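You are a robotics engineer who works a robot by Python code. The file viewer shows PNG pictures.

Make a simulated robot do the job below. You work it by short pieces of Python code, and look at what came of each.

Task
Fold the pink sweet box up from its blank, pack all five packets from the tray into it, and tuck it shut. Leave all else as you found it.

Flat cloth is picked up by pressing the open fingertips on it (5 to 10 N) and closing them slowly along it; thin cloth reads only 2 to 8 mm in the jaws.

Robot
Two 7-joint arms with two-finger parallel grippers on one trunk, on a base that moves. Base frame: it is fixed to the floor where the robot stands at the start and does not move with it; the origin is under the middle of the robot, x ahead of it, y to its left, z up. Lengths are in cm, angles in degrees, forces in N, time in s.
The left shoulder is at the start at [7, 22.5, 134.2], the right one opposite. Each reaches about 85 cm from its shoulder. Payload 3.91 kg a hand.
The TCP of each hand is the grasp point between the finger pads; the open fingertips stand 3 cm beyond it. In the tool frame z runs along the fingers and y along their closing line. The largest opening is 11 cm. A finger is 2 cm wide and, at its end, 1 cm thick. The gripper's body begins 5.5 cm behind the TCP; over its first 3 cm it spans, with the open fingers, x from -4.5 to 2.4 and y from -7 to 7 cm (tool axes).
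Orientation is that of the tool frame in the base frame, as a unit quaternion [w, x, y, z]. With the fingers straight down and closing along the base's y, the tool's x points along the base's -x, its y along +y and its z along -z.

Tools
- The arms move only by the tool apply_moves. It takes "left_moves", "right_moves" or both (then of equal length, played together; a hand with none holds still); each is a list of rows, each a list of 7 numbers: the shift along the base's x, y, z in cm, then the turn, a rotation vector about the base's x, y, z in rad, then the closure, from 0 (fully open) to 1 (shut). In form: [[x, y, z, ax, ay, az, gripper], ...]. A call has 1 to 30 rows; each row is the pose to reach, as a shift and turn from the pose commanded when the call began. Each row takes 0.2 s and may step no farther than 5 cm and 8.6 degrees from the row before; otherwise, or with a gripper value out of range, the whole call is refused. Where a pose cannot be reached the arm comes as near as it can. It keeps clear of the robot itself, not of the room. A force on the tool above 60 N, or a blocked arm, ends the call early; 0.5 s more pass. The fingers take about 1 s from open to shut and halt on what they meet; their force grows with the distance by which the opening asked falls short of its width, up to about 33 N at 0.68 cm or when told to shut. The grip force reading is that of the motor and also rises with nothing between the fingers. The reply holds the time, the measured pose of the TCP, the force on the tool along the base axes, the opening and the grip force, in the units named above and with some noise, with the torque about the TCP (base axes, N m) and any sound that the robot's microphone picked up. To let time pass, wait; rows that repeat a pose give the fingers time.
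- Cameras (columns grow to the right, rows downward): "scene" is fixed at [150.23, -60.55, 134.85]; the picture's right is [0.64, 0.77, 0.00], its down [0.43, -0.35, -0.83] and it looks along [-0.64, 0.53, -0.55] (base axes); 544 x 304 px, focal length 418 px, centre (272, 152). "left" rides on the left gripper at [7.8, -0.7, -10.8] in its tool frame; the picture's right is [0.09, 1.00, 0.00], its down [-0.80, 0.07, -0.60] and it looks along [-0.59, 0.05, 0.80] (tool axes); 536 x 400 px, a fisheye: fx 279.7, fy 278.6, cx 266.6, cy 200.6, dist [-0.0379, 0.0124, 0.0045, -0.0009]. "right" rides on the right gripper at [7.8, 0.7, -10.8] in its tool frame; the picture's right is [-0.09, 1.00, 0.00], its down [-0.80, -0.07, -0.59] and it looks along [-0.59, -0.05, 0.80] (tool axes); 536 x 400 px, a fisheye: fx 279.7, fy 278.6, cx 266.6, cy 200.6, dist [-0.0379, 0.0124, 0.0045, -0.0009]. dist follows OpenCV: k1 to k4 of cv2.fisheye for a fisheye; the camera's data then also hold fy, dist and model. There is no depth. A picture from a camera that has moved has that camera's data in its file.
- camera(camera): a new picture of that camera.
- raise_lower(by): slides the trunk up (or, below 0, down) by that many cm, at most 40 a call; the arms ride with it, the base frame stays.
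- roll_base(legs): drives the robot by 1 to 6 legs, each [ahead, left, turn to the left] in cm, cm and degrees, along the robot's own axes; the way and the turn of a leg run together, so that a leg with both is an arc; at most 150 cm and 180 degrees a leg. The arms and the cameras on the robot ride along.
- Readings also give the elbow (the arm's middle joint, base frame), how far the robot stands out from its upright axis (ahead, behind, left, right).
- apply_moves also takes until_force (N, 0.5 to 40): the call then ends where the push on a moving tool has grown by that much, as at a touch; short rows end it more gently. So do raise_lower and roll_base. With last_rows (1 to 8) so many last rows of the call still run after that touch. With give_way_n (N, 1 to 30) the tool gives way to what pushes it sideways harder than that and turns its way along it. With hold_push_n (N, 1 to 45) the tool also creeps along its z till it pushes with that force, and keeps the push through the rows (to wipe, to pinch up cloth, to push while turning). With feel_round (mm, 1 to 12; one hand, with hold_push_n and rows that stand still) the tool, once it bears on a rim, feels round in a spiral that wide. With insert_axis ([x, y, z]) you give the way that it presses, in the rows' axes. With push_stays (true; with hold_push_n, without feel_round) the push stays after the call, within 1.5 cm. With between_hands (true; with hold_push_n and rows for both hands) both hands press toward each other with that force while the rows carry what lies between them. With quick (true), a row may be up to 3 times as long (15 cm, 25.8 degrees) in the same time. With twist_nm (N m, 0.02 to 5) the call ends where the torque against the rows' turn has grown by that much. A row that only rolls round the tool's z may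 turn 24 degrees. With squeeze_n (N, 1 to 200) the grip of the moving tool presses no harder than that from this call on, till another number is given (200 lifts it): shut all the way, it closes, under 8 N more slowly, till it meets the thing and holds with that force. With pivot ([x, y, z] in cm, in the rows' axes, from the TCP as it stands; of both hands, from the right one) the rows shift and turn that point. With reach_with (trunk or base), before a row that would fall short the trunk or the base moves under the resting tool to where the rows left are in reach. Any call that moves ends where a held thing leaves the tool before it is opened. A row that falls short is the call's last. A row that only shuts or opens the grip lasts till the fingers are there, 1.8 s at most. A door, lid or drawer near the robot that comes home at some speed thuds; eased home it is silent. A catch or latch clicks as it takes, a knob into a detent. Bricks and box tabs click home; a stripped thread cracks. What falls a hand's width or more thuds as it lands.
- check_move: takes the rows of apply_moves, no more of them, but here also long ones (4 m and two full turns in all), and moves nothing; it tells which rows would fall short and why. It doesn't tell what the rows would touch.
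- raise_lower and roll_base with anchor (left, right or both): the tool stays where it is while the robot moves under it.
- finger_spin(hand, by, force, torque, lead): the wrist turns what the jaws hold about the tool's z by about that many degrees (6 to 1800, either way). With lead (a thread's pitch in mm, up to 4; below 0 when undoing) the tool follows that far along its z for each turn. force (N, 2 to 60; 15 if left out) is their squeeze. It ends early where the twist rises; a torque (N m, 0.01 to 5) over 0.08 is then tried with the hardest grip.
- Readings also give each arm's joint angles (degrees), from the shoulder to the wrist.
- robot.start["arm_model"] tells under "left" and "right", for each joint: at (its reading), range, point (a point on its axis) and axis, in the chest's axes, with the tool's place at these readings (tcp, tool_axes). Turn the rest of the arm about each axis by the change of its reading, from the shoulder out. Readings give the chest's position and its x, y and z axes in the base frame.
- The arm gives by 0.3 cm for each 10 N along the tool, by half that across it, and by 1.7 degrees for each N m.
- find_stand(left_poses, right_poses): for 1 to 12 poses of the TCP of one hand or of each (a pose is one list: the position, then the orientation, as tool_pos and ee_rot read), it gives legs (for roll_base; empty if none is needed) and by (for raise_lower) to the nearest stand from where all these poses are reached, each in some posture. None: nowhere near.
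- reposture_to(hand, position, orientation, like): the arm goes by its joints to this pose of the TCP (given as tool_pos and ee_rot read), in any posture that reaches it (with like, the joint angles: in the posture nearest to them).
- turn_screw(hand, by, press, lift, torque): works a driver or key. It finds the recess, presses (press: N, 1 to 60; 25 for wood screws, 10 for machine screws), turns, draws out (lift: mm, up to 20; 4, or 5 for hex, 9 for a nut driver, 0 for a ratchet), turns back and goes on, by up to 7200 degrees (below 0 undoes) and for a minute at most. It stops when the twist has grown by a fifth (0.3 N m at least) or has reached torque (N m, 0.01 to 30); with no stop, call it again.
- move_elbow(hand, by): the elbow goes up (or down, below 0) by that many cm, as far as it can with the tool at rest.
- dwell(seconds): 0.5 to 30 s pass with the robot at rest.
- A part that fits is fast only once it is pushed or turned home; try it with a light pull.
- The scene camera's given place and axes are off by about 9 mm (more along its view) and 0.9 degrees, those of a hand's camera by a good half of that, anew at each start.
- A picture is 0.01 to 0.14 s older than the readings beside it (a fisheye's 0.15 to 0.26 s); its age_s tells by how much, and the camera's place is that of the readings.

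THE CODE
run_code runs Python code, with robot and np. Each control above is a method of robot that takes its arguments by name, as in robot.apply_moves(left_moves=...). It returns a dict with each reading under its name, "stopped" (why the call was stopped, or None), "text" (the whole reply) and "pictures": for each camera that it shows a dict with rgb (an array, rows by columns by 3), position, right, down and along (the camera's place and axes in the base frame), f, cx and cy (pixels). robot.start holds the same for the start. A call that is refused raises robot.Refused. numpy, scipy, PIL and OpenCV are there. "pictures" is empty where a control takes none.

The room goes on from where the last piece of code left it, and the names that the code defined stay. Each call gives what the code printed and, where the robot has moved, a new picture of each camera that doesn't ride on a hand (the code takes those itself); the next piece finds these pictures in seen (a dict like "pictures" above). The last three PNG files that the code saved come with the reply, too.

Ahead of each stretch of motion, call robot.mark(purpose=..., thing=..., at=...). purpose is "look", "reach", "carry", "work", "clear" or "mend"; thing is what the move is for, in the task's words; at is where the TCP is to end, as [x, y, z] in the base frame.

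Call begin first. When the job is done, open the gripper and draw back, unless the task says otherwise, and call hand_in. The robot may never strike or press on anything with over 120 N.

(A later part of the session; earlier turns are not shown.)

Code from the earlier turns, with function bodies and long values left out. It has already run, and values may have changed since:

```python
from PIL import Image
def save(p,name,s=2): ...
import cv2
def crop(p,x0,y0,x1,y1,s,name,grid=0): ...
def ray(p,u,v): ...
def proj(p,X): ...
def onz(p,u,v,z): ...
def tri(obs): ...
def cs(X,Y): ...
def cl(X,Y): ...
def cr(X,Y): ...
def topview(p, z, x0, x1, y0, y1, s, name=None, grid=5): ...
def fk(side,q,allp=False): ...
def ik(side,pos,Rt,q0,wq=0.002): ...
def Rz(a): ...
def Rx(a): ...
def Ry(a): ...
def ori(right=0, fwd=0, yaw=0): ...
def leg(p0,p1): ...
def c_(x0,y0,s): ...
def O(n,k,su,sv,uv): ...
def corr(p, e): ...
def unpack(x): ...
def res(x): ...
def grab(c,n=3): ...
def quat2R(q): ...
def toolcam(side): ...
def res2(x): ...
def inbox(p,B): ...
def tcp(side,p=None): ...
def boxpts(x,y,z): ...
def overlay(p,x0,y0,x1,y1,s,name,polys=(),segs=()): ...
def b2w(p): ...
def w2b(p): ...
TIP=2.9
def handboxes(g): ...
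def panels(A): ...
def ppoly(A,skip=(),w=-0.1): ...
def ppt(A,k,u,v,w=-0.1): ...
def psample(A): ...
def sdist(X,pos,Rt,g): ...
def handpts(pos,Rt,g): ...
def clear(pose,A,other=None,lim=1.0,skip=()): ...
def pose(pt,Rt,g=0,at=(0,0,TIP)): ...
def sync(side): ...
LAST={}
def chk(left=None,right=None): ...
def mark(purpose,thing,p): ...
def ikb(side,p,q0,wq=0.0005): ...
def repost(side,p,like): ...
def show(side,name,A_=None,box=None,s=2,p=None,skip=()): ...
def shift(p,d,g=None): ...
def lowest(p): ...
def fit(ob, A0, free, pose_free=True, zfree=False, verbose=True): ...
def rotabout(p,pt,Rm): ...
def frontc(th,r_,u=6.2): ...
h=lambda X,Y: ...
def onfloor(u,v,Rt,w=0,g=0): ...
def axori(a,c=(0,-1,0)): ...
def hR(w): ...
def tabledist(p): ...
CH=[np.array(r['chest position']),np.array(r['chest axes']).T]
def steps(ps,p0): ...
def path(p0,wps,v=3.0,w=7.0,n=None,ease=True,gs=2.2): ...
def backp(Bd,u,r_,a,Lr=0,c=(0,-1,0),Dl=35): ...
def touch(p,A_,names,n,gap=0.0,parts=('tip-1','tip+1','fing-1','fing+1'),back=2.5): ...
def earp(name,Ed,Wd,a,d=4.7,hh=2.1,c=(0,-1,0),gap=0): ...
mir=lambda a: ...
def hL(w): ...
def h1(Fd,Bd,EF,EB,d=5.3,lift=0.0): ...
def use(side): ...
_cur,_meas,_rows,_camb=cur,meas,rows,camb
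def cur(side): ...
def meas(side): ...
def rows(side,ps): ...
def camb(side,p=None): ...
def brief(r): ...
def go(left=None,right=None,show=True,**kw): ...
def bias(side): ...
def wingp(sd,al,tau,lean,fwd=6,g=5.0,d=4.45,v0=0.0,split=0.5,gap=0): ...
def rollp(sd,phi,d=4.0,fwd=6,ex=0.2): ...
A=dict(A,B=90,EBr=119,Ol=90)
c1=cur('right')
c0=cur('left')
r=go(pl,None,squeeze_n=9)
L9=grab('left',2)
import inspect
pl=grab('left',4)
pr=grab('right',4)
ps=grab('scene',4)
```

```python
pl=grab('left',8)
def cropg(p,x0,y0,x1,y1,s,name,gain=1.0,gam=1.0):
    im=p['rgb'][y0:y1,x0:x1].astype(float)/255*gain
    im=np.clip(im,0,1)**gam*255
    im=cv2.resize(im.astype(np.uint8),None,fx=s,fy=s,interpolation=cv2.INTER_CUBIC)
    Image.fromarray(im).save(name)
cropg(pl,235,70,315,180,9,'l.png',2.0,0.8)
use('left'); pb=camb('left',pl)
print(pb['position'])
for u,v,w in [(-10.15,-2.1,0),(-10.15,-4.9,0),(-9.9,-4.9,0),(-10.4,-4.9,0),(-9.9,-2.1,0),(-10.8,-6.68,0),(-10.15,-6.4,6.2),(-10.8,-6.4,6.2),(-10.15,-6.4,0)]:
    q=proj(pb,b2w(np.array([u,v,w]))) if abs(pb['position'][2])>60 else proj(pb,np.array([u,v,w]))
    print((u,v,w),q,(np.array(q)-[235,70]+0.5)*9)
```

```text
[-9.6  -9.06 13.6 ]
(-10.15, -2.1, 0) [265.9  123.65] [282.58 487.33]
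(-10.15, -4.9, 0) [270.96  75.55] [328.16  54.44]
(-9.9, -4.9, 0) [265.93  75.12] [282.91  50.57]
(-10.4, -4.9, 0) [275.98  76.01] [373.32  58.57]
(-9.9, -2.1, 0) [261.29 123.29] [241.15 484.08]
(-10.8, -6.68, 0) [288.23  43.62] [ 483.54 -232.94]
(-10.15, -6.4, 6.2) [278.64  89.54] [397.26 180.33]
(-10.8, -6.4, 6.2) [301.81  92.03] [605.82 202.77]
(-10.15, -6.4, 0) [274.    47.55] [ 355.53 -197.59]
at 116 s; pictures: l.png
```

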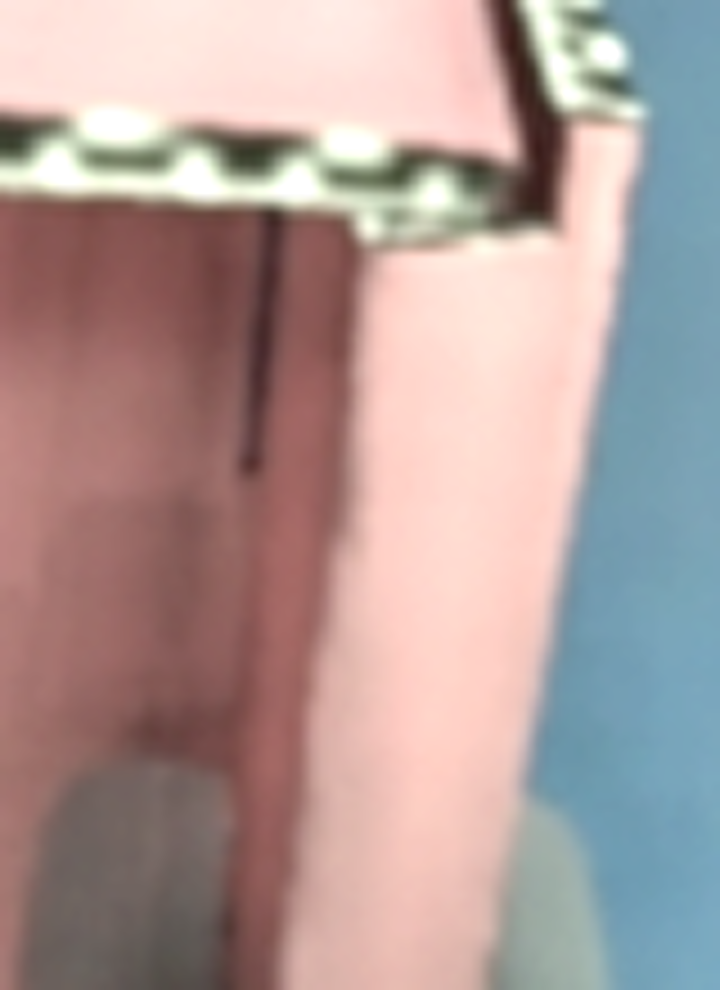

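```python
PL0=pl
p0=cur('left'); m=meas('left'); print(p0[0]-m[0])
piv=np.array([m[0][0],0,6.2])+(p0[0]-m[0])
p1=rotabout(p0,piv,Ry(3.0)); p1=rotabout(p1,p1[0],Ry(1.0))
p1=(p1[0],p1[1],0)
p2=shift(p1,(0,0,-1.5))
ps=path(p0,[p1],n=3,ease=False)+[p1]+path(p1,[p2],n=6,ease=False)+[p2]*3
print(p1[0]+TIP*p1[1][:,2],p2[0]+TIP*p2[1][:,2])
mark('work','left inner wall of the pink sweet box: press its tabs into the slots',p2)
r=go(left=ps,squeeze_n=20)
print(r['text'])
pl=grab('left',6); cropg(pl,225,50,325,180,8,'l.png',1.6,0.8)
```

```text
[ 0.1  -0.12 -0.66]
[-10.65  -0.06   0.7 ] [-10.65  -0.06  -0.8 ]
  left off [0.12 0.11 1.33] 2.0 deg
t=118.9 stopped=None
 left tip [-10.58   0.1    0.5 ] F [-4.23 -1.72 26.2 ] T [ 0.02 -1.   -0.05] gap 1.01 grip 19.0 q [  76   27 -107   90  -66  -19  156]
 right tip [7.3  0.41 4.87] F [ 0.39  0.14 13.1 ] T [ 0.11 -0.12 -0.01] gap 2.28 grip 0.0 q [  80   18 -103   81  -73   -7   58]
 | left_mean force: [-3.29, -1.99, 27.11]
 | right_mean force: [-0.08, 0.35, 13.16]
 | left joints allow a turn about the tool's z of: [350.0, -20.0]
clock: 118.9
left_tool_pos: [49.68, -14.27, 77.63]
left_ee_rot: [0.031, -0.662, 0.747, 0.053]
left_contact_force: [-4.4, -1.2, 26.2]
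left_mean force: [-3.29, -1.99, 27.11]
left_wrist_torque: [-0.1, -1.0, -0.05]
left_finger_gap: 1.01
left_grasp_force: 19.0
left_joint angles: [76.4, 27.4, -106.8, 89.7, -66.0, -18.9, 156.0]
left_elbow: [24.24, -22.48, 115.04]
right_tool_pos: [67.15, -16.03, 82.04]
right_ee_rot: [0.0, 0.998, -0.058, 0.002]
right_contact_force: [0.4, 0.1, 13.1]
right_mean force: [-0.08, 0.35, 13.16]
right_wrist_torque: [0.1, -0.13, -0.01]
right_finger_gap: 2.28
right_grasp_force: 0.0
right_joint angles: [80.4, 18.2, -102.7, 80.9, -73.1, -6.8, 57.9]
right_elbow: [88.02, -33.46, 116.89]
left joints allow a turn about the tool's z of: [350.0, -20.0]
trunk travel left (down, up): [-71.7, 22.3]
robot x, y, heading: [52.19, -62.47, 78.5]
stands out: [54.7, 26.5, 42.1, 37.2]
chest position: [51.54, -62.18, 122.3]
chest axes: [[0.1989, 0.98, -0.0006], [-0.98, 0.1989, -0.0004], [-0.0003, 0.0006, 1.0]]
at 119 s; pictures: scene, l.png
```

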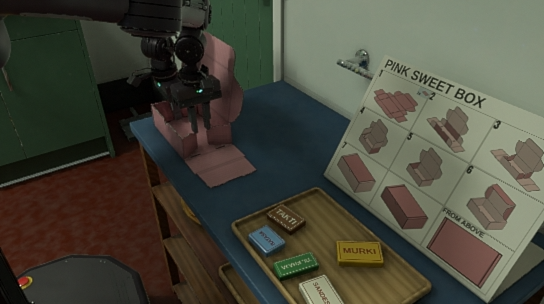

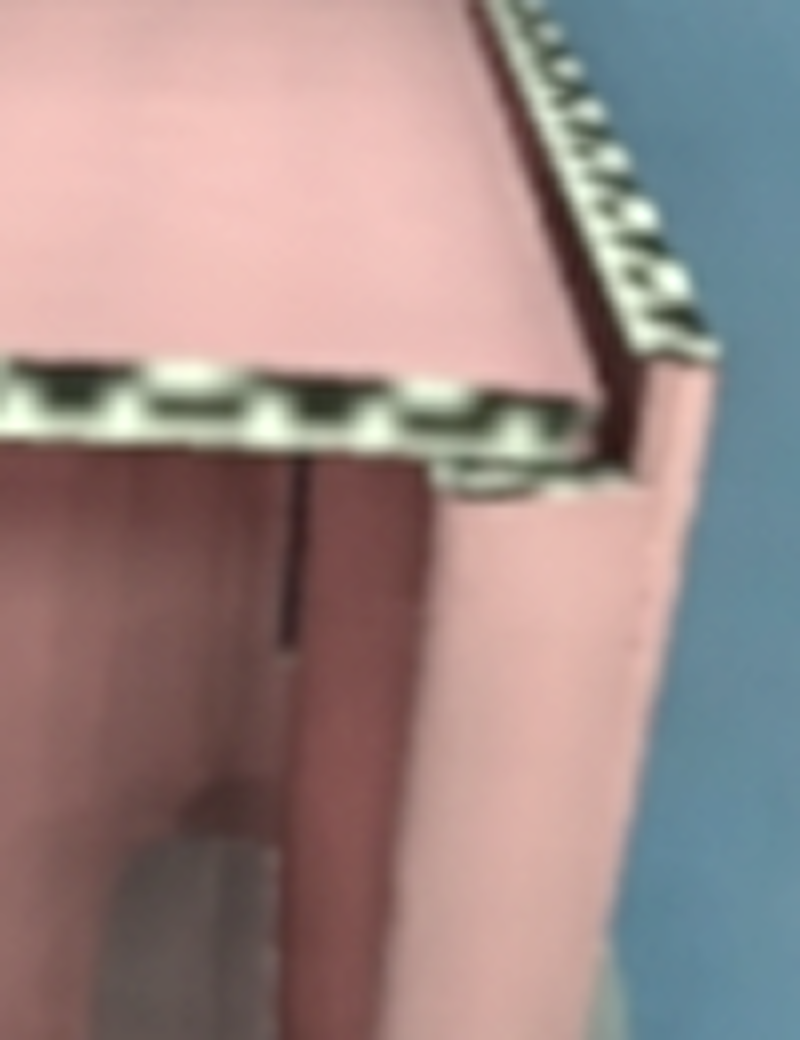

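```python
p0=cur('left')
p1=pose((-10.42,-0.1,0.75),ori(0,6),0.6)
p2=pose((-10.42,-0.1,2.2),ori(0,6),2.6)
ps=path(p0,[p1],n=2,ease=False)+[shift(p1,(0,0,0),1.6)]*2+path(shift(p1,(0,0,0),1.6),[p2],n=3,ease=False)+[p2]
mark('work','left inner wall of the pink sweet box: check that it holds',p2)
r=go(left=ps)
pl=grab('left',6); cropg(pl,200,40,350,200,6,'l.png',1.6,0.8); crop(pl,0,0,536,400,2,'l2.png')
```

```text
left off [-0.1  -0.01  0.17] 0.3 deg
t=121.7 stopped=None
 left tip [-10.58  -0.26   2.36] F [ 2.15  1.37 -0.7 ] T [ 0.06 -0.07  0.07] gap 2.63 grip 1.1 q [  79   31 -106   95  -66  -17  158]
 right tip [7.28 0.42 4.84] F [-0.87 -2.11 13.1 ] T [ 0.15 -0.12 -0.02] gap 2.26 grip 0.1 q [  81   18 -102   82  -74   -7   58]
 | left joints allow a turn about the tool's z of: [350.0, -20.0]
at 122 s; pictures: scene, l.png, l2.png
```

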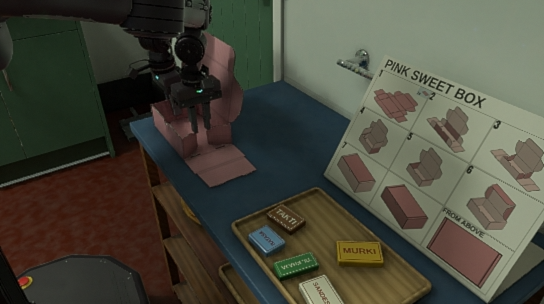

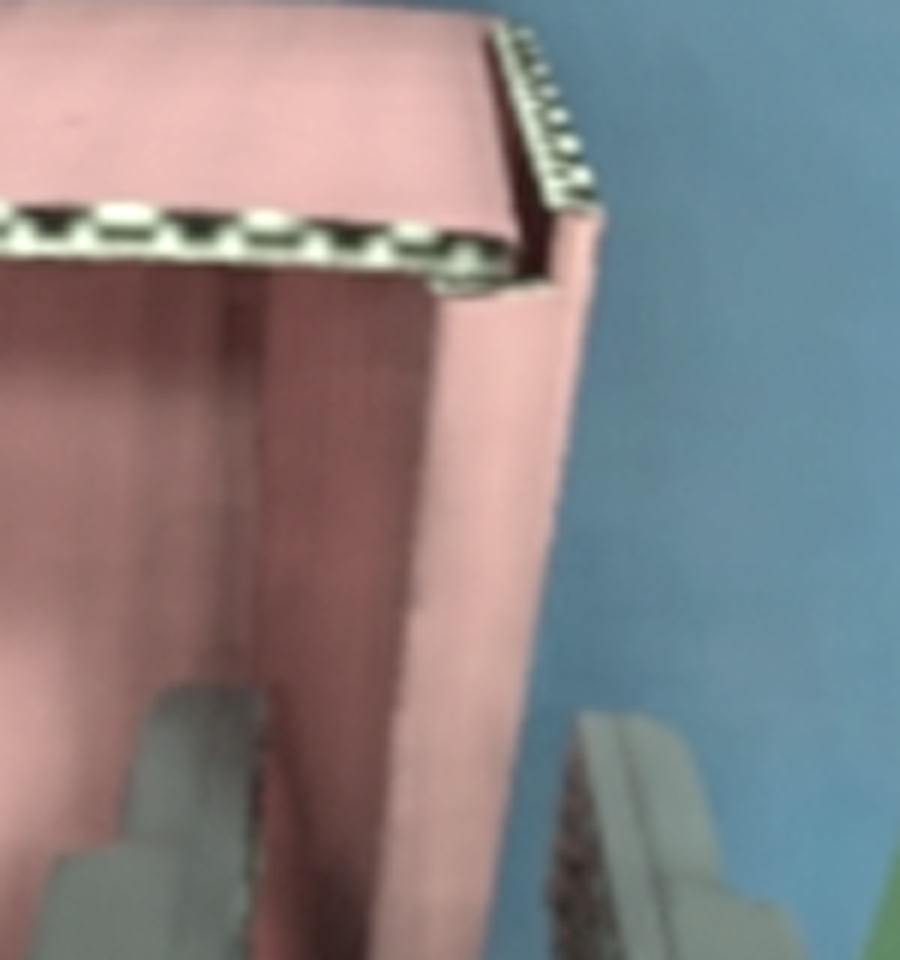

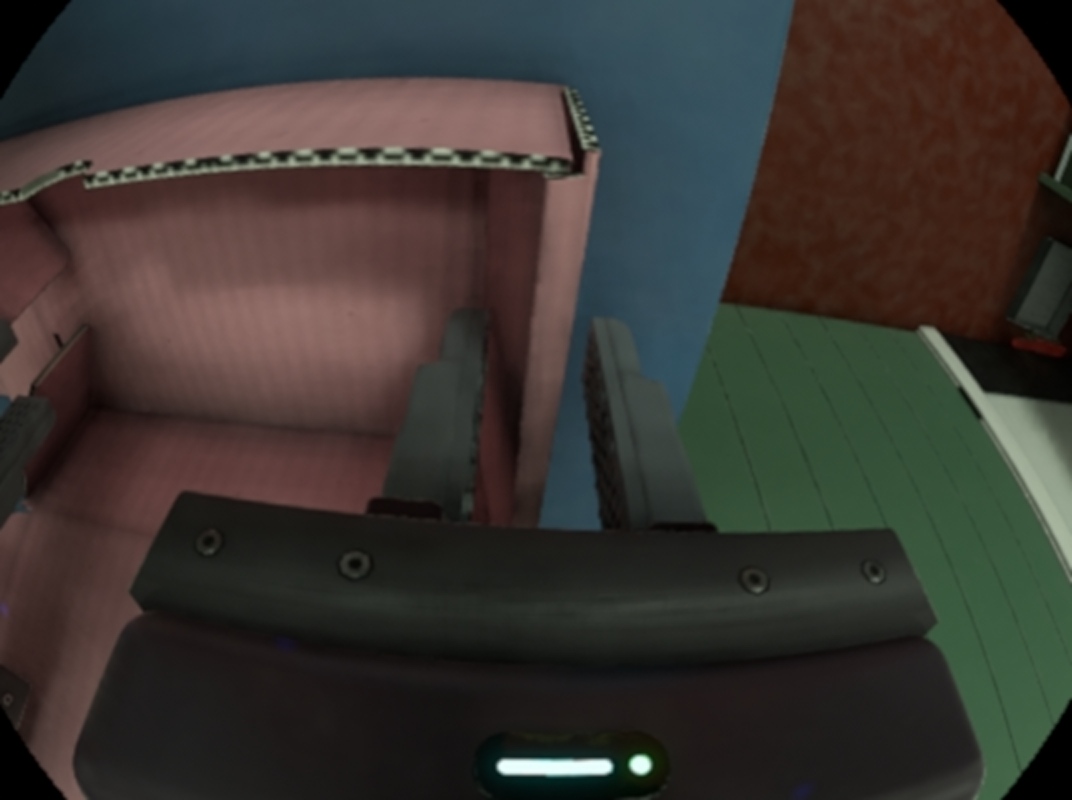

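```python
PL1=grab('left',12)
cropg(PL1,255,62,310,105,18,'l.png',1.3,0.9)
cropg(PL0,255,66,315,109,18,'l0.png',1.3,0.9)
pr=grab('right',6); cropg(pr,100,60,440,300,3,'r.png',1.8,0.8)
print(camb('left',PL1)['position'],camb('left',PL0)['position'])
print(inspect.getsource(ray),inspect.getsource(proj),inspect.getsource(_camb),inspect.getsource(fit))
```

```text
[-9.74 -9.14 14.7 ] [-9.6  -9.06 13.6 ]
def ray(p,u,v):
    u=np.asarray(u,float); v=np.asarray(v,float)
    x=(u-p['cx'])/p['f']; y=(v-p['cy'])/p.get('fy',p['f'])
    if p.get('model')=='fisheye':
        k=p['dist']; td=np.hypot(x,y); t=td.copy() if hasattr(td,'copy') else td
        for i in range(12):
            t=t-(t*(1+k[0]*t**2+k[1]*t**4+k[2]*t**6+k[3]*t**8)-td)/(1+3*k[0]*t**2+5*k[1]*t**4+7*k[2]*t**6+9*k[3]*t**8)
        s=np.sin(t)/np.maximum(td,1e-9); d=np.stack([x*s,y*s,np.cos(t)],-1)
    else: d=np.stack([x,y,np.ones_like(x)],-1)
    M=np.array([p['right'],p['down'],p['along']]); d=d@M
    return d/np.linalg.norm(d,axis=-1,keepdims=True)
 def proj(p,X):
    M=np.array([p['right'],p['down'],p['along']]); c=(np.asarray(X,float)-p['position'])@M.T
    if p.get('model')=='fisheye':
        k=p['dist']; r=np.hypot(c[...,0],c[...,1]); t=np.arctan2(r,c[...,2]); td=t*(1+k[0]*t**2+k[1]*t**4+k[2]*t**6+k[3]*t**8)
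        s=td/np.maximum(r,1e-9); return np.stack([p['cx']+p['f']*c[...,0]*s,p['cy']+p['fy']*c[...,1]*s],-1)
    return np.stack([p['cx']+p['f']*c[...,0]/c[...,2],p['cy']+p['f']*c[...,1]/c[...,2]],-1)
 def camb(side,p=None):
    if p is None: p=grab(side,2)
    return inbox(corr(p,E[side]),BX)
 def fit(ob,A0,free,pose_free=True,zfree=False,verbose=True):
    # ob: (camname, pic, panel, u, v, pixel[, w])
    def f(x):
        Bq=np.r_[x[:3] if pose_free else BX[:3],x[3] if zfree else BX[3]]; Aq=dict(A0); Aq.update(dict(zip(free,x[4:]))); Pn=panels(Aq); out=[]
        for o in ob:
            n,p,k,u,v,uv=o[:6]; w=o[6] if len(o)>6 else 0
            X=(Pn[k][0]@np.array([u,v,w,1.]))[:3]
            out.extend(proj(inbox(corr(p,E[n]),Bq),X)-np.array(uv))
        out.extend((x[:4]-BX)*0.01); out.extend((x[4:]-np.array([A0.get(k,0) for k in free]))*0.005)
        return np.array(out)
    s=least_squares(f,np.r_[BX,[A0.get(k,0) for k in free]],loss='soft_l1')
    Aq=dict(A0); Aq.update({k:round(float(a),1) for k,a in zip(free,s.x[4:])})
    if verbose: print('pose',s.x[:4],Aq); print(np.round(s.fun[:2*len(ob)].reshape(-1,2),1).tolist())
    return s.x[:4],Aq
at 122 s; pictures: l.png, l0.png, r.png
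```

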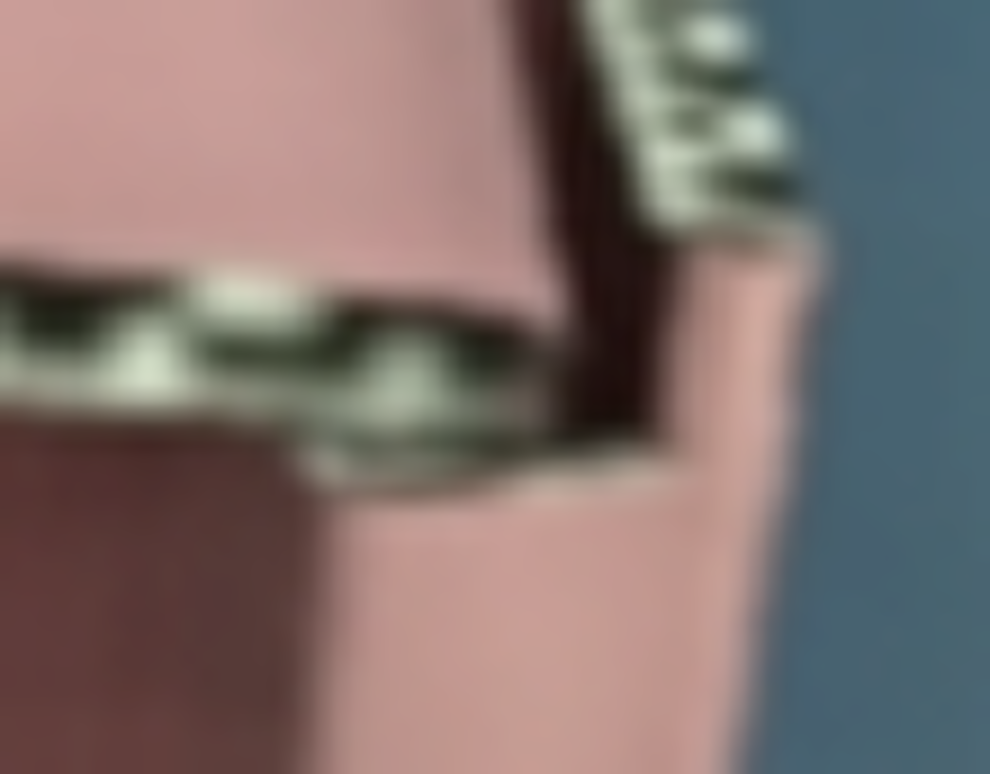

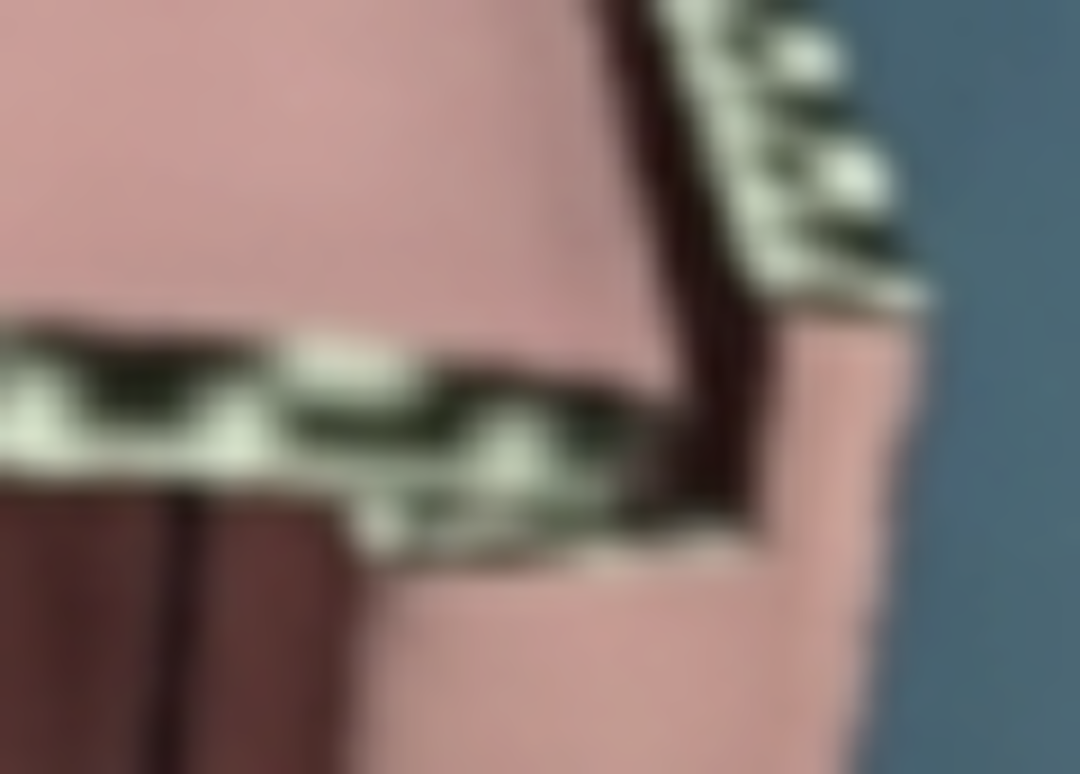

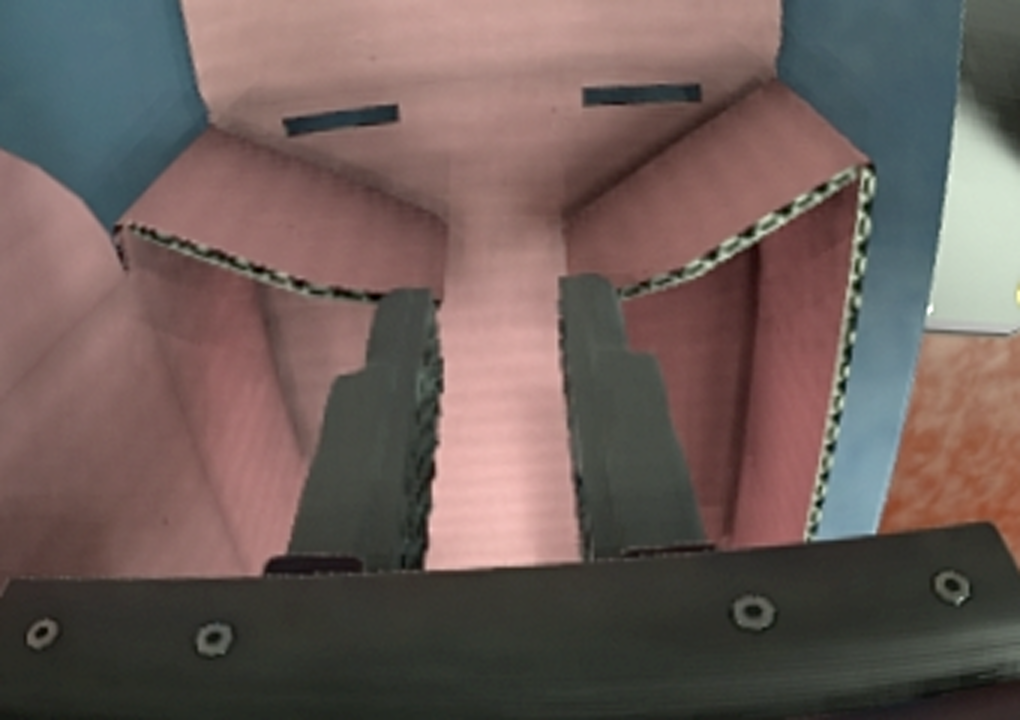

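```python
PALM=(1.54,0,-5.5)
def palmp(u,v,w,th,g): return pose((u,v,w),ori(0,th),g,at=PALM)
A.update({'Sl':73,'Il':107})
p0=cur('left')
p1=palmp(-10.40,-4.0,7.5,47,1.5)
ps=path(p0,[p1],w=6.5)
for p in ps: print(p[0]+TIP*p[1][:,2], p[0]+p[1]@np.array(PALM), clear(p,A,cur('right'),lim=0.8,skip=('Ol','Sl','Il','EFl','EBl')))
chk(left=ps+[shift(p1,(0,0,-1.5)),shift(p1,(0,0,-3))])
r=LAST['r']; CH[:]=[np.array(r['chest position']),np.array(r['chest axes'])] if isinstance(CH,list) else CH
print(ikb('left',p1,np.array(r['left_joint angles'])))
```

```text
[-10.42   0.11   2.2 ] [-10.42  -2.64  10.29] []
[-10.42   0.63   2.23] [-10.42  -2.96   9.98] []
[-10.41   1.13   2.29] [-10.41  -3.25   9.62] []
[-10.41   1.63   2.38] [-10.41  -3.5    9.21] []
[-10.41   2.11   2.5 ] [-10.41  -3.71   8.76] []
[-10.4    2.57   2.65] [-10.4   -3.87   8.26] []
[-10.4    3.02   2.82] [-10.4   -3.97   7.72] []
[-10.4    3.19   2.9 ] [-10.4  -4.    7.5] []
every row is in reach
(array([-66.  ,   3.06, -78.02,  63.81,  74.81, -70.15, 172.  ]), np.float64(7.368512328116931), np.float64(1.4210854715202004e-14), array([-20.68,  22.36, -12.69]))
at 122 s; pictures: scene
```

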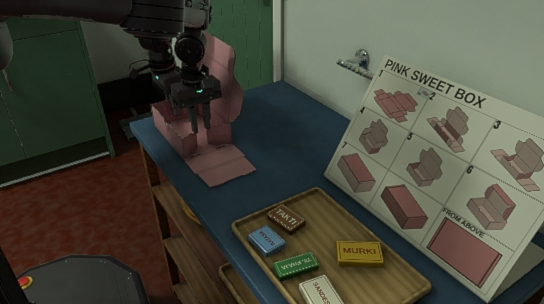

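```python
def updCH():
    r=LAST['r']; CH[:]=[np.array(r['chest position']),np.array(r['chest axes']).T]
updCH(); print(ikb('left',p1,np.array(LAST['r']['left_joint angles'])))
p1=palmp(-10.40,-4.0,7.4,47,1.5)
ps=path(cur('left'),[p1],w=6.5)+[shift(p1,(0,0,0),0)]*2
mark('work','left inner wall of the pink sweet box: hold it out and press its top down',p1)
r=go(left=ps,squeeze_n=8)
pl=grab('left',4); crop(pl,0,0,536,400,2,'l.png'); ps_=grab('scene',4); crop(ps_,110,20,290,200,5,'s.png')
```

```text
(array([ 42.33,  43.47, -93.82, 108.12,  18.53, -67.34,  79.1 ]), np.float64(0.0006800873001011057), np.float64(35.879504565101755), array([ 22.11,  41.9 , -17.18]))
  left off [-0.05 -0.12 -0.01] 0.2 deg
t=124.6 stopped=None
 left tip [-10.47   3.1    2.89] F [ 3.72  0.04 -0.1 ] T [-0.04  0.08 -0.04] gap 0.87 grip 14.0 q [  77   33 -125  108  -24  -67  144]
 right tip [7.24 0.47 4.84] F [-2.33 -0.77 13.4 ] T [ 0.16 -0.05 -0.01] gap 2.26 grip 0.0 q [  80   18 -103   81  -73   -7   58]
 | left_mean force: [3.25, -0.05, -0.3]
 | right_mean force: [-1.57, -0.12, 13.72]
 | left joints allow a turn about the tool's z of: [360.0, -190.0]
at 125 s; pictures: scene, l.png, s.png
```

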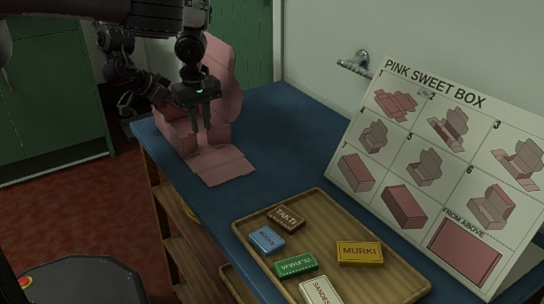

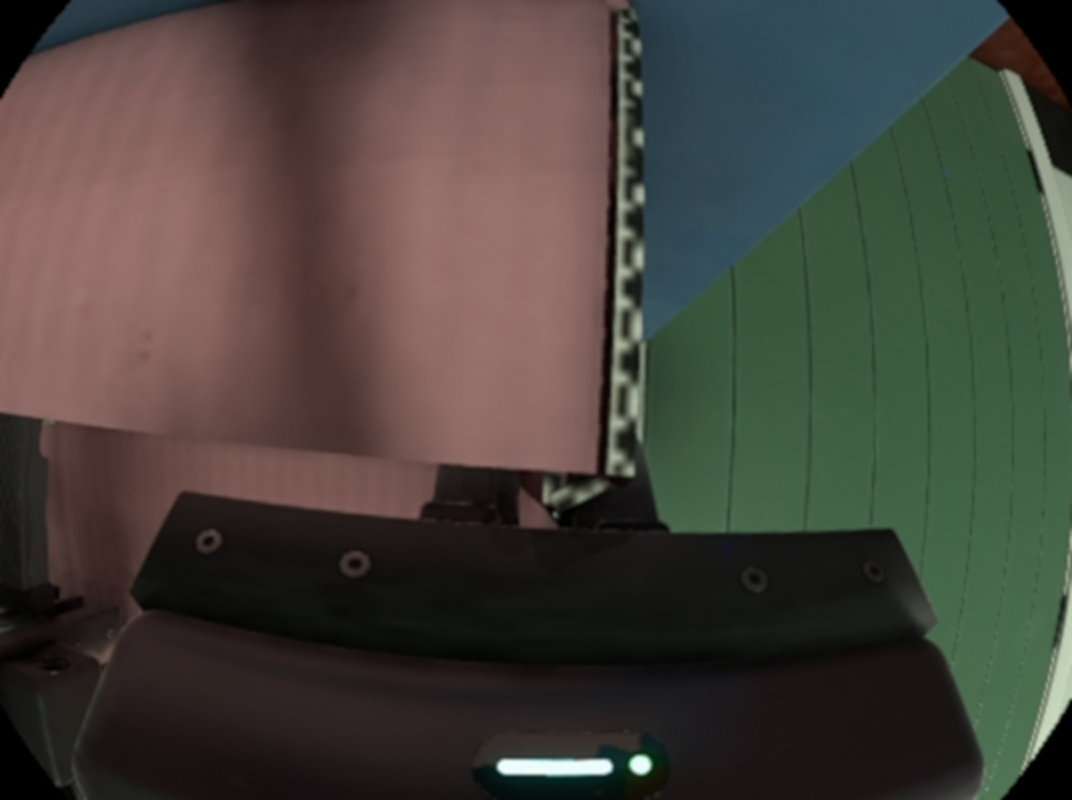

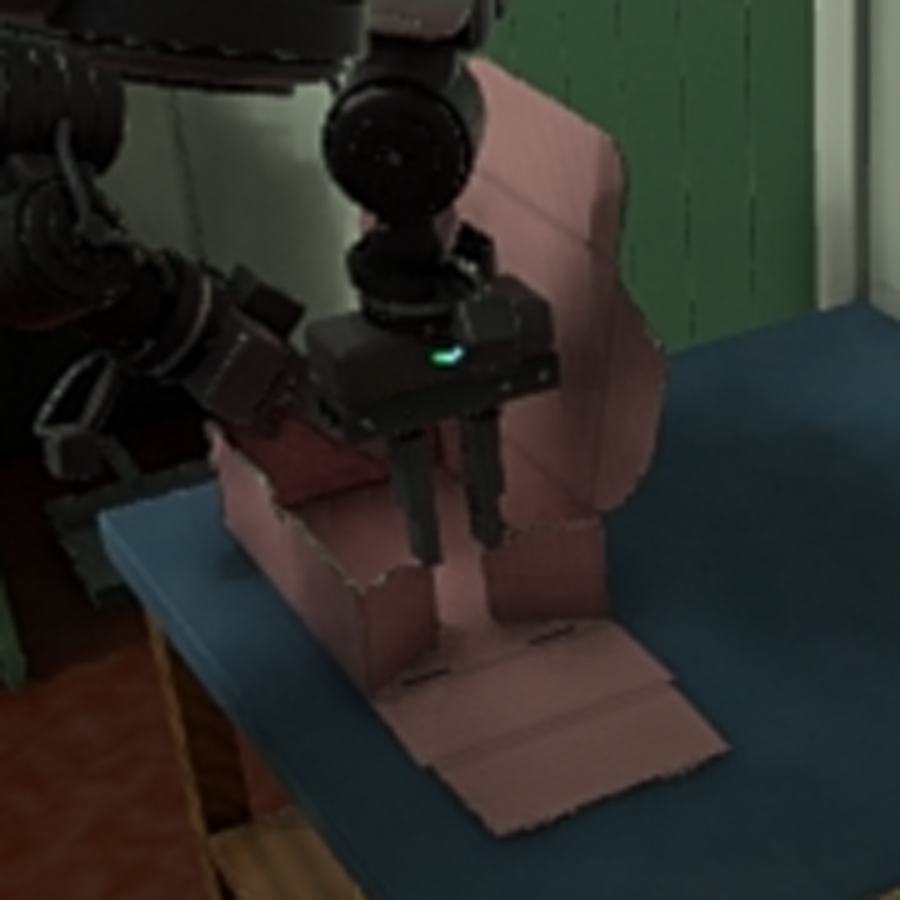

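```python
PL2=pl
p0=cur('left'); p0=(p0[0],p0[1],0)
ps=[shift(p0,(0,0,-0.2*i)) for i in range(1,18)]
r=go(left=ps,until_force=36)
sync('left'); 
if r['stopped']: sync('right')
m=meas('left'); print(m[0]+m[1]@np.array(PALM))
pl=grab('left',4); crop(pl,200,180,380,300,6,'l.png'); crop(PL2,200,180,380,300,6,'l0.png')
```

```text
t=127.3 stopped=stopped in row 11 (left hand): the force on the tool changed by as much as was asked; the commanded pose now lies on the row's line, as far along as the tool got
 left tip [-10.43   3.27   2.24] F [1.5 2.6 2.2] T [-0.52  0.01  0.04] gap 0.88 grip 15.7 q [  74   35 -122  107  -21  -66  138]
 right tip [7.17 0.81 4.94] F [-1.42  0.14  4.2 ] T [ 0.07 -0.02  0.  ] gap 2.26 grip 0.0 q [  81   18 -102   82  -73   -7   58]
 | left joints allow a turn about the tool's z of: [360.0, -180.0]
 | stopped in row 11 (left hand): the force on the tool changed by as much as was asked; the commanded pose now lies on the row's line, as far along as the tool got
[-10.49  -3.96   6.95]
at 127 s; pictures: scene, l.png, l0.png
```

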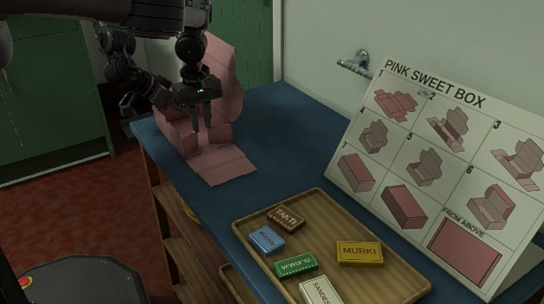

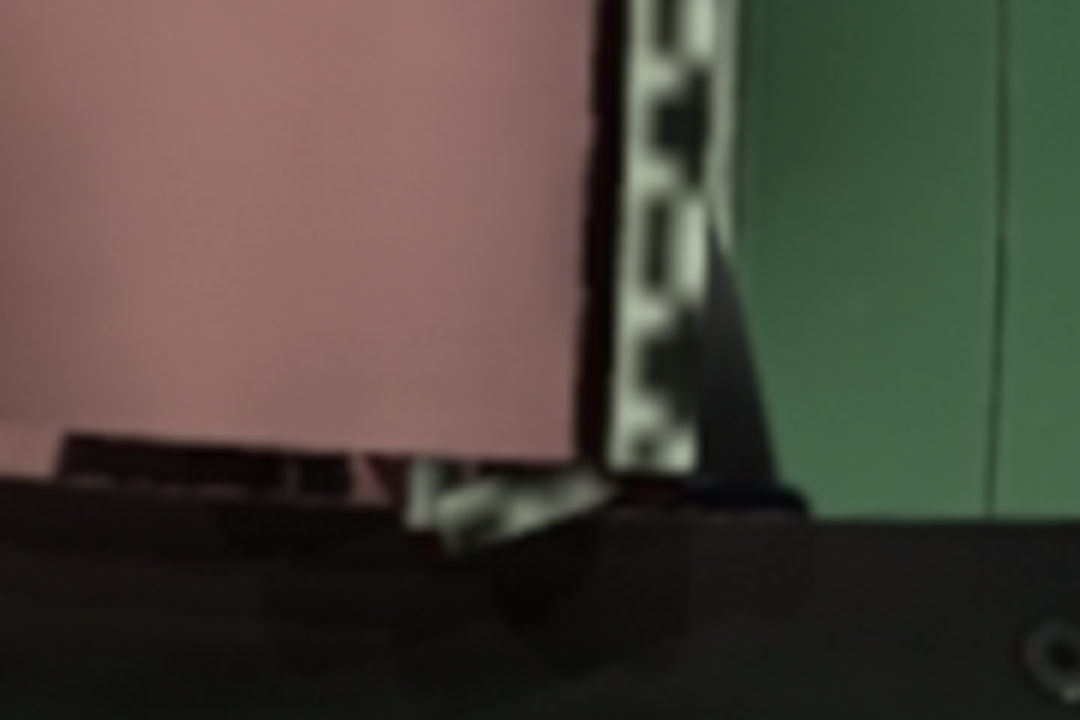

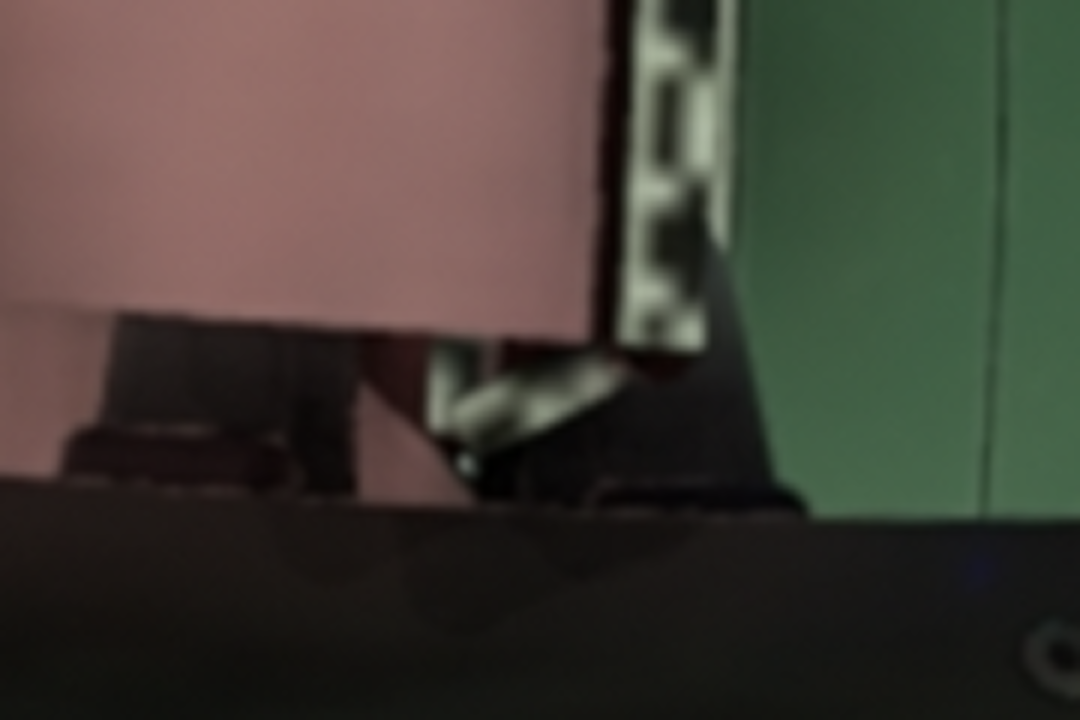

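```python
PL3=pl
p0=cur('left'); p0=(p0[0],p0[1],0)
ps=[p0]*2+[shift(p0,(0,0,-0.25*i)) for i in range(1,9)]; ps+=[ps[-1]]*2
q0=cur('right'); qs=[shift(q0,(0,0,-0.15)),shift(q0,(0,0,-0.3))]
r=go(left=ps,right=qs,squeeze_n=5)
if r['stopped']: sync('left'); sync('right')
m=meas('left'); print(m[0]+m[1]@np.array(PALM))
pl=grab('left',4); crop(pl,200,180,380,300,6,'l.png')
```

```text
left off [ 0.05 -0.01  1.9 ] 0.6 deg
  right off [0.06 0.04 0.31] 0.4 deg
t=129.9 stopped=None
 left tip [-10.55   3.18   2.18] F [-3.59 -3.65 46.4 ] T [-1.33  0.14  0.07] gap 0.93 grip 16.2 q [  73   35 -121  106  -21  -65  138]
 right tip [7.31 0.75 4.82] F [-1.21  3.59  8.3 ] T [ 0.14 -0.05 -0.02] gap 2.25 grip 0.0 q [  80   18 -103   81  -72   -8   58]
 | left_mean force: [-3.89, -2.41, 46.64]
 | right_mean force: [-0.63, 2.92, 8.54]
 | left joints allow a turn about the tool's z of: [350.0, -180.0]
 | right joints allow a turn about the tool's z of: [120.0, -250.0]
[-10.42  -3.95   6.87]
at 130 s; pictures: scene, l.png
```

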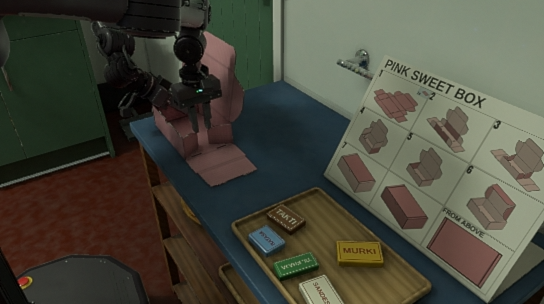

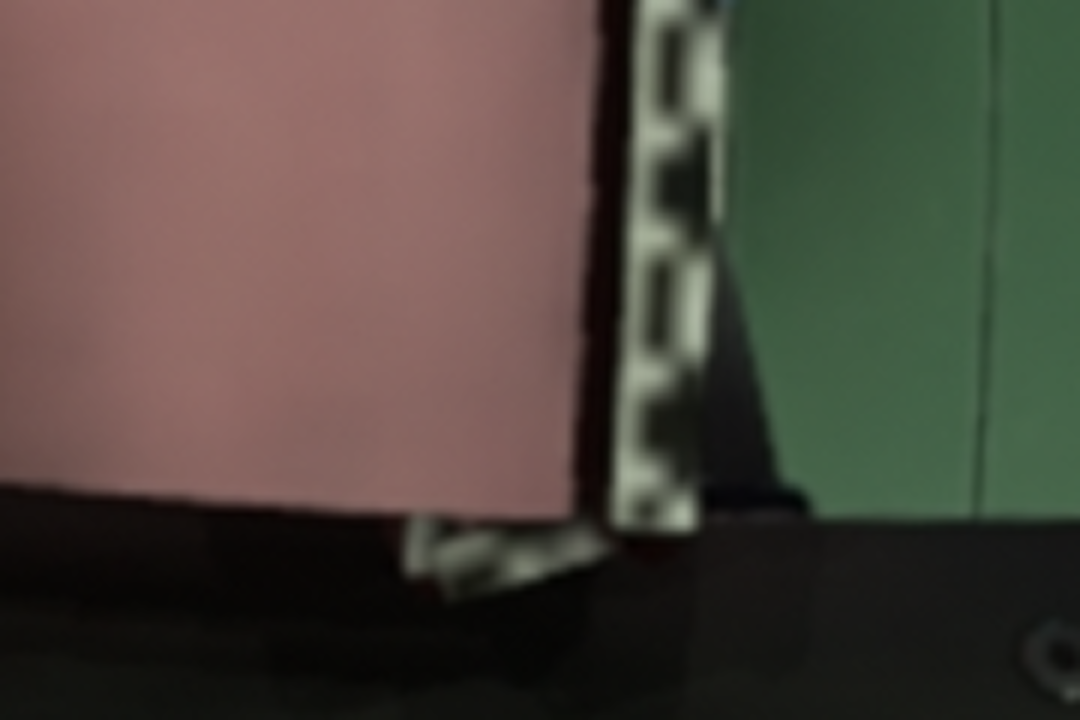

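```python
from scipy.ndimage import map_coordinates
def prof(p,side,us,vs,w):
    pb=camb(side,p); U,V=np.meshgrid(us,vs); X=np.stack([U,V,np.full_like(U,w)],-1); q=proj(pb,X)
    return np.stack([map_coordinates(p['rgb'][...,c].astype(float),[q[...,1],q[...,0]],order=3).mean(0) for c in range(3)],-1)
us=np.arange(-9.4,-10.7,-0.04)
a=prof(PL0,'left',us,np.arange(-3.6,-2.5,0.05),0); b=prof(PL0,'left',us,np.arange(-1.9,-0.9,0.05),0)
for u,x,y in zip(us,a,b): print('%.2f'%u,x.round(0),y.round(0))
us=np.arange(9.5,11.2,0.05)
a=prof(pr,'right',us,np.arange(-4.2,-2.8,0.05),0); b=prof(pr,'right',us,np.arange(2.8,4.2,0.05),0)
for u,x,y in zip(us,a,b): print('%.2f'%u,x.round(0),y.round(0))
```

```text
-9.40 [62. 37. 35.] [63. 39. 37.]
-9.44 [61. 36. 34.] [61. 38. 36.]
-9.48 [59. 34. 33.] [59. 37. 35.]
-9.52 [57. 33. 31.] [57. 35. 34.]
-9.56 [54. 32. 30.] [56. 35. 33.]
-9.60 [52. 30. 28.] [56. 34. 33.]
-9.64 [51. 29. 27.] [56. 34. 33.]
-9.68 [51. 29. 28.] [58. 35. 34.]
-9.72 [53. 30. 29.] [60. 37. 35.]
-9.76 [54. 32. 30.] [61. 38. 36.]
-9.80 [54. 32. 31.] [63. 39. 37.]
-9.84 [50. 31. 30.] [64. 40. 38.]
-9.88 [41. 25. 25.] [65. 40. 38.]
-9.92 [32. 18. 18.] [64. 40. 38.]
-9.96 [30. 16. 16.] [63. 38. 36.]
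-10.00 [39. 22. 22.] [62. 36. 34.]
-10.04 [51. 30. 29.] [62. 35. 34.]
-10.08 [59. 35. 33.] [65. 37. 35.]
-10.12 [63. 36. 35.] [69. 39. 37.]
-10.16 [64. 37. 35.] [72. 41. 39.]
-10.20 [64. 36. 35.] [74. 42. 40.]
-10.24 [64. 36. 34.] [75. 43. 41.]
-10.28 [63. 35. 34.] [75. 43. 41.]
-10.32 [61. 34. 33.] [73. 42. 40.]
-10.36 [58. 32. 31.] [71. 41. 39.]
-10.40 [57. 32. 30.] [69. 40. 38.]
-10.44 [62. 38. 36.] [71. 44. 42.]
-10.48 [75. 51. 49.] [77. 51. 49.]
-10.52 [92. 67. 64.] [86. 61. 58.]
-10.56 [106.  80.  76.] [96. 71. 67.]
-10.60 [117.  89.  84.] [103.  78.  74.]
-10.64 [124.  95.  90.] [109.  83.  79.]
-10.68 [129.  99.  93.] [114.  88.  82.]
9.50 [40. 26. 24.] [61. 45. 42.]
9.55 [41. 28. 25.] [62. 45. 42.]
9.60 [42. 29. 26.] [62. 45. 42.]
9.65 [43. 29. 27.] [62. 45. 42.]
9.70 [44. 30. 27.] [62. 45. 42.]
9.75 [45. 31. 28.] [62. 45. 42.]
9.80 [46. 32. 29.] [62. 45. 42.]
9.85 [46. 32. 29.] [62. 45. 42.]
9.90 [47. 32. 30.] [62. 45. 42.]
9.95 [49. 34. 31.] [62. 45. 42.]
10.00 [49. 34. 31.] [62. 46. 43.]
10.05 [50. 35. 32.] [64. 49. 46.]
10.10 [49. 37. 34.] [61. 49. 46.]
10.15 [43. 34. 31.] [46. 37. 36.]
10.20 [31. 25. 24.] [27. 23. 23.]
10.25 [21. 20. 20.] [18. 19. 20.]
10.30 [18. 20. 20.] [16. 20. 22.]
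10.35 [17. 20. 22.] [15. 21. 23.]
10.40 [15. 20. 21.] [14. 21. 24.]
10.45 [15. 20. 22.] [14. 20. 23.]
10.50 [16. 19. 21.] [15. 19. 22.]
10.55 [18. 19. 20.] [19. 20. 22.]
10.60 [28. 25. 25.] [33. 29. 29.]
10.65 [48. 40. 39.] [55. 45. 44.]
10.70 [65. 52. 50.] [70. 55. 53.]
10.75 [68. 52. 49.] [72. 55. 52.]
10.80 [67. 50. 47.] [71. 53. 49.]
10.85 [68. 50. 46.] [71. 52. 49.]
10.90 [67. 50. 46.] [71. 53. 49.]
10.95 [67. 49. 46.] [71. 53. 49.]
11.00 [67. 49. 46.] [70. 52. 48.]
11.05 [68. 49. 46.] [70. 51. 48.]
11.10 [69. 51. 48.] [71. 52. 49.]
11.15 [71. 53. 49.] [72. 53. 50.]
at 130 s; pictures: none, as the robot has not moved
```

```python
q0=cur('right')
def leanR(u,v,w,th,g=0): return pose((u,v,w),Ry(th)@ori(0,0,90) if (ori(0,0,90)[0,0]>0.5) else Ry(th)@ori(0,0,-90),g)
q1=shift(q0,(0,0,2.2)); q2=leanR(2.5,-0.5,7.5,18,1.0); q3=leanR(-3.5,-1.0,4.8,40,0)
print(q0[1],q3[1])
qs=path(q0,[q1,q2,q3],v=2.5,w=6)
A2=dict(A); A2.update({'EFr':95,'EBr':95})
L_=meas('left'); use('right')
for p in qs: print(p[0]+TIP*p[1][:,2], clear(p,A2,L_,lim=1.0))
chk(right=qs)
```

```text
[[ 1.   -0.    0.  ]
 [-0.   -1.    0.01]
 [ 0.   -0.01 -1.  ]] [[ 0.77 -0.   -0.64]
 [-0.   -1.    0.  ]
 [-0.64  0.   -0.77]]
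[7.19 0.59 5.53] []
[6.47 0.39 7.08] []
[4.98 0.   7.29] []
[ 3.47 -0.34  7.43] []
[ 1.91 -0.57  7.49] []
[ 0.33 -0.75  7.12] []
[-1.26 -0.9   6.35] ['hand/tip+1 3.1']
[-2.86 -0.99  5.28] ['hand/tip+1 2.4']
[-3.5 -1.   4.8] ['hand/tip+1 2.3']
every row is in reach
at 130 s; pictures: scene
```

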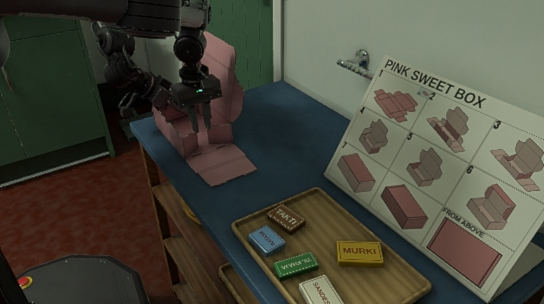

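```python
mark('reach','foot of the left inner wall of the pink sweet box',q3)
r=go(right=qs)
if r['stopped']: sync('left'); sync('right')
pr=grab('right',8); PR1=pr; cropg(pr,0,0,536,400,2,'r.png',1.5,0.8); cropg(pr,170,90,370,240,5,'r2.png',2.5,0.8)
pl=grab('left',4); crop(pl,200,180,380,300,6,'l.png')
```

```text
right off [ 0.12 -0.1  -0.08] 0.4 deg
t=132.2 stopped=None
 left tip [-10.54   3.15   2.11] F [-3.45 -3.13 44.6 ] T [-1.56  0.04  0.01] gap 0.92 grip 15.1 q [  73   35 -122  106  -20  -65  138]
 right tip [-3.47 -1.03  4.62] F [-0.19 -0.12  0.7 ] T [-0.    0.02 -0.02] gap 0.00 grip 7.1 q [ 65  30 -93  85 -44   8  44]
 | right joints allow a turn about the tool's z of: [150.0, -250.0]
at 132 s; pictures: scene, r.png, r2.png, l.png
```

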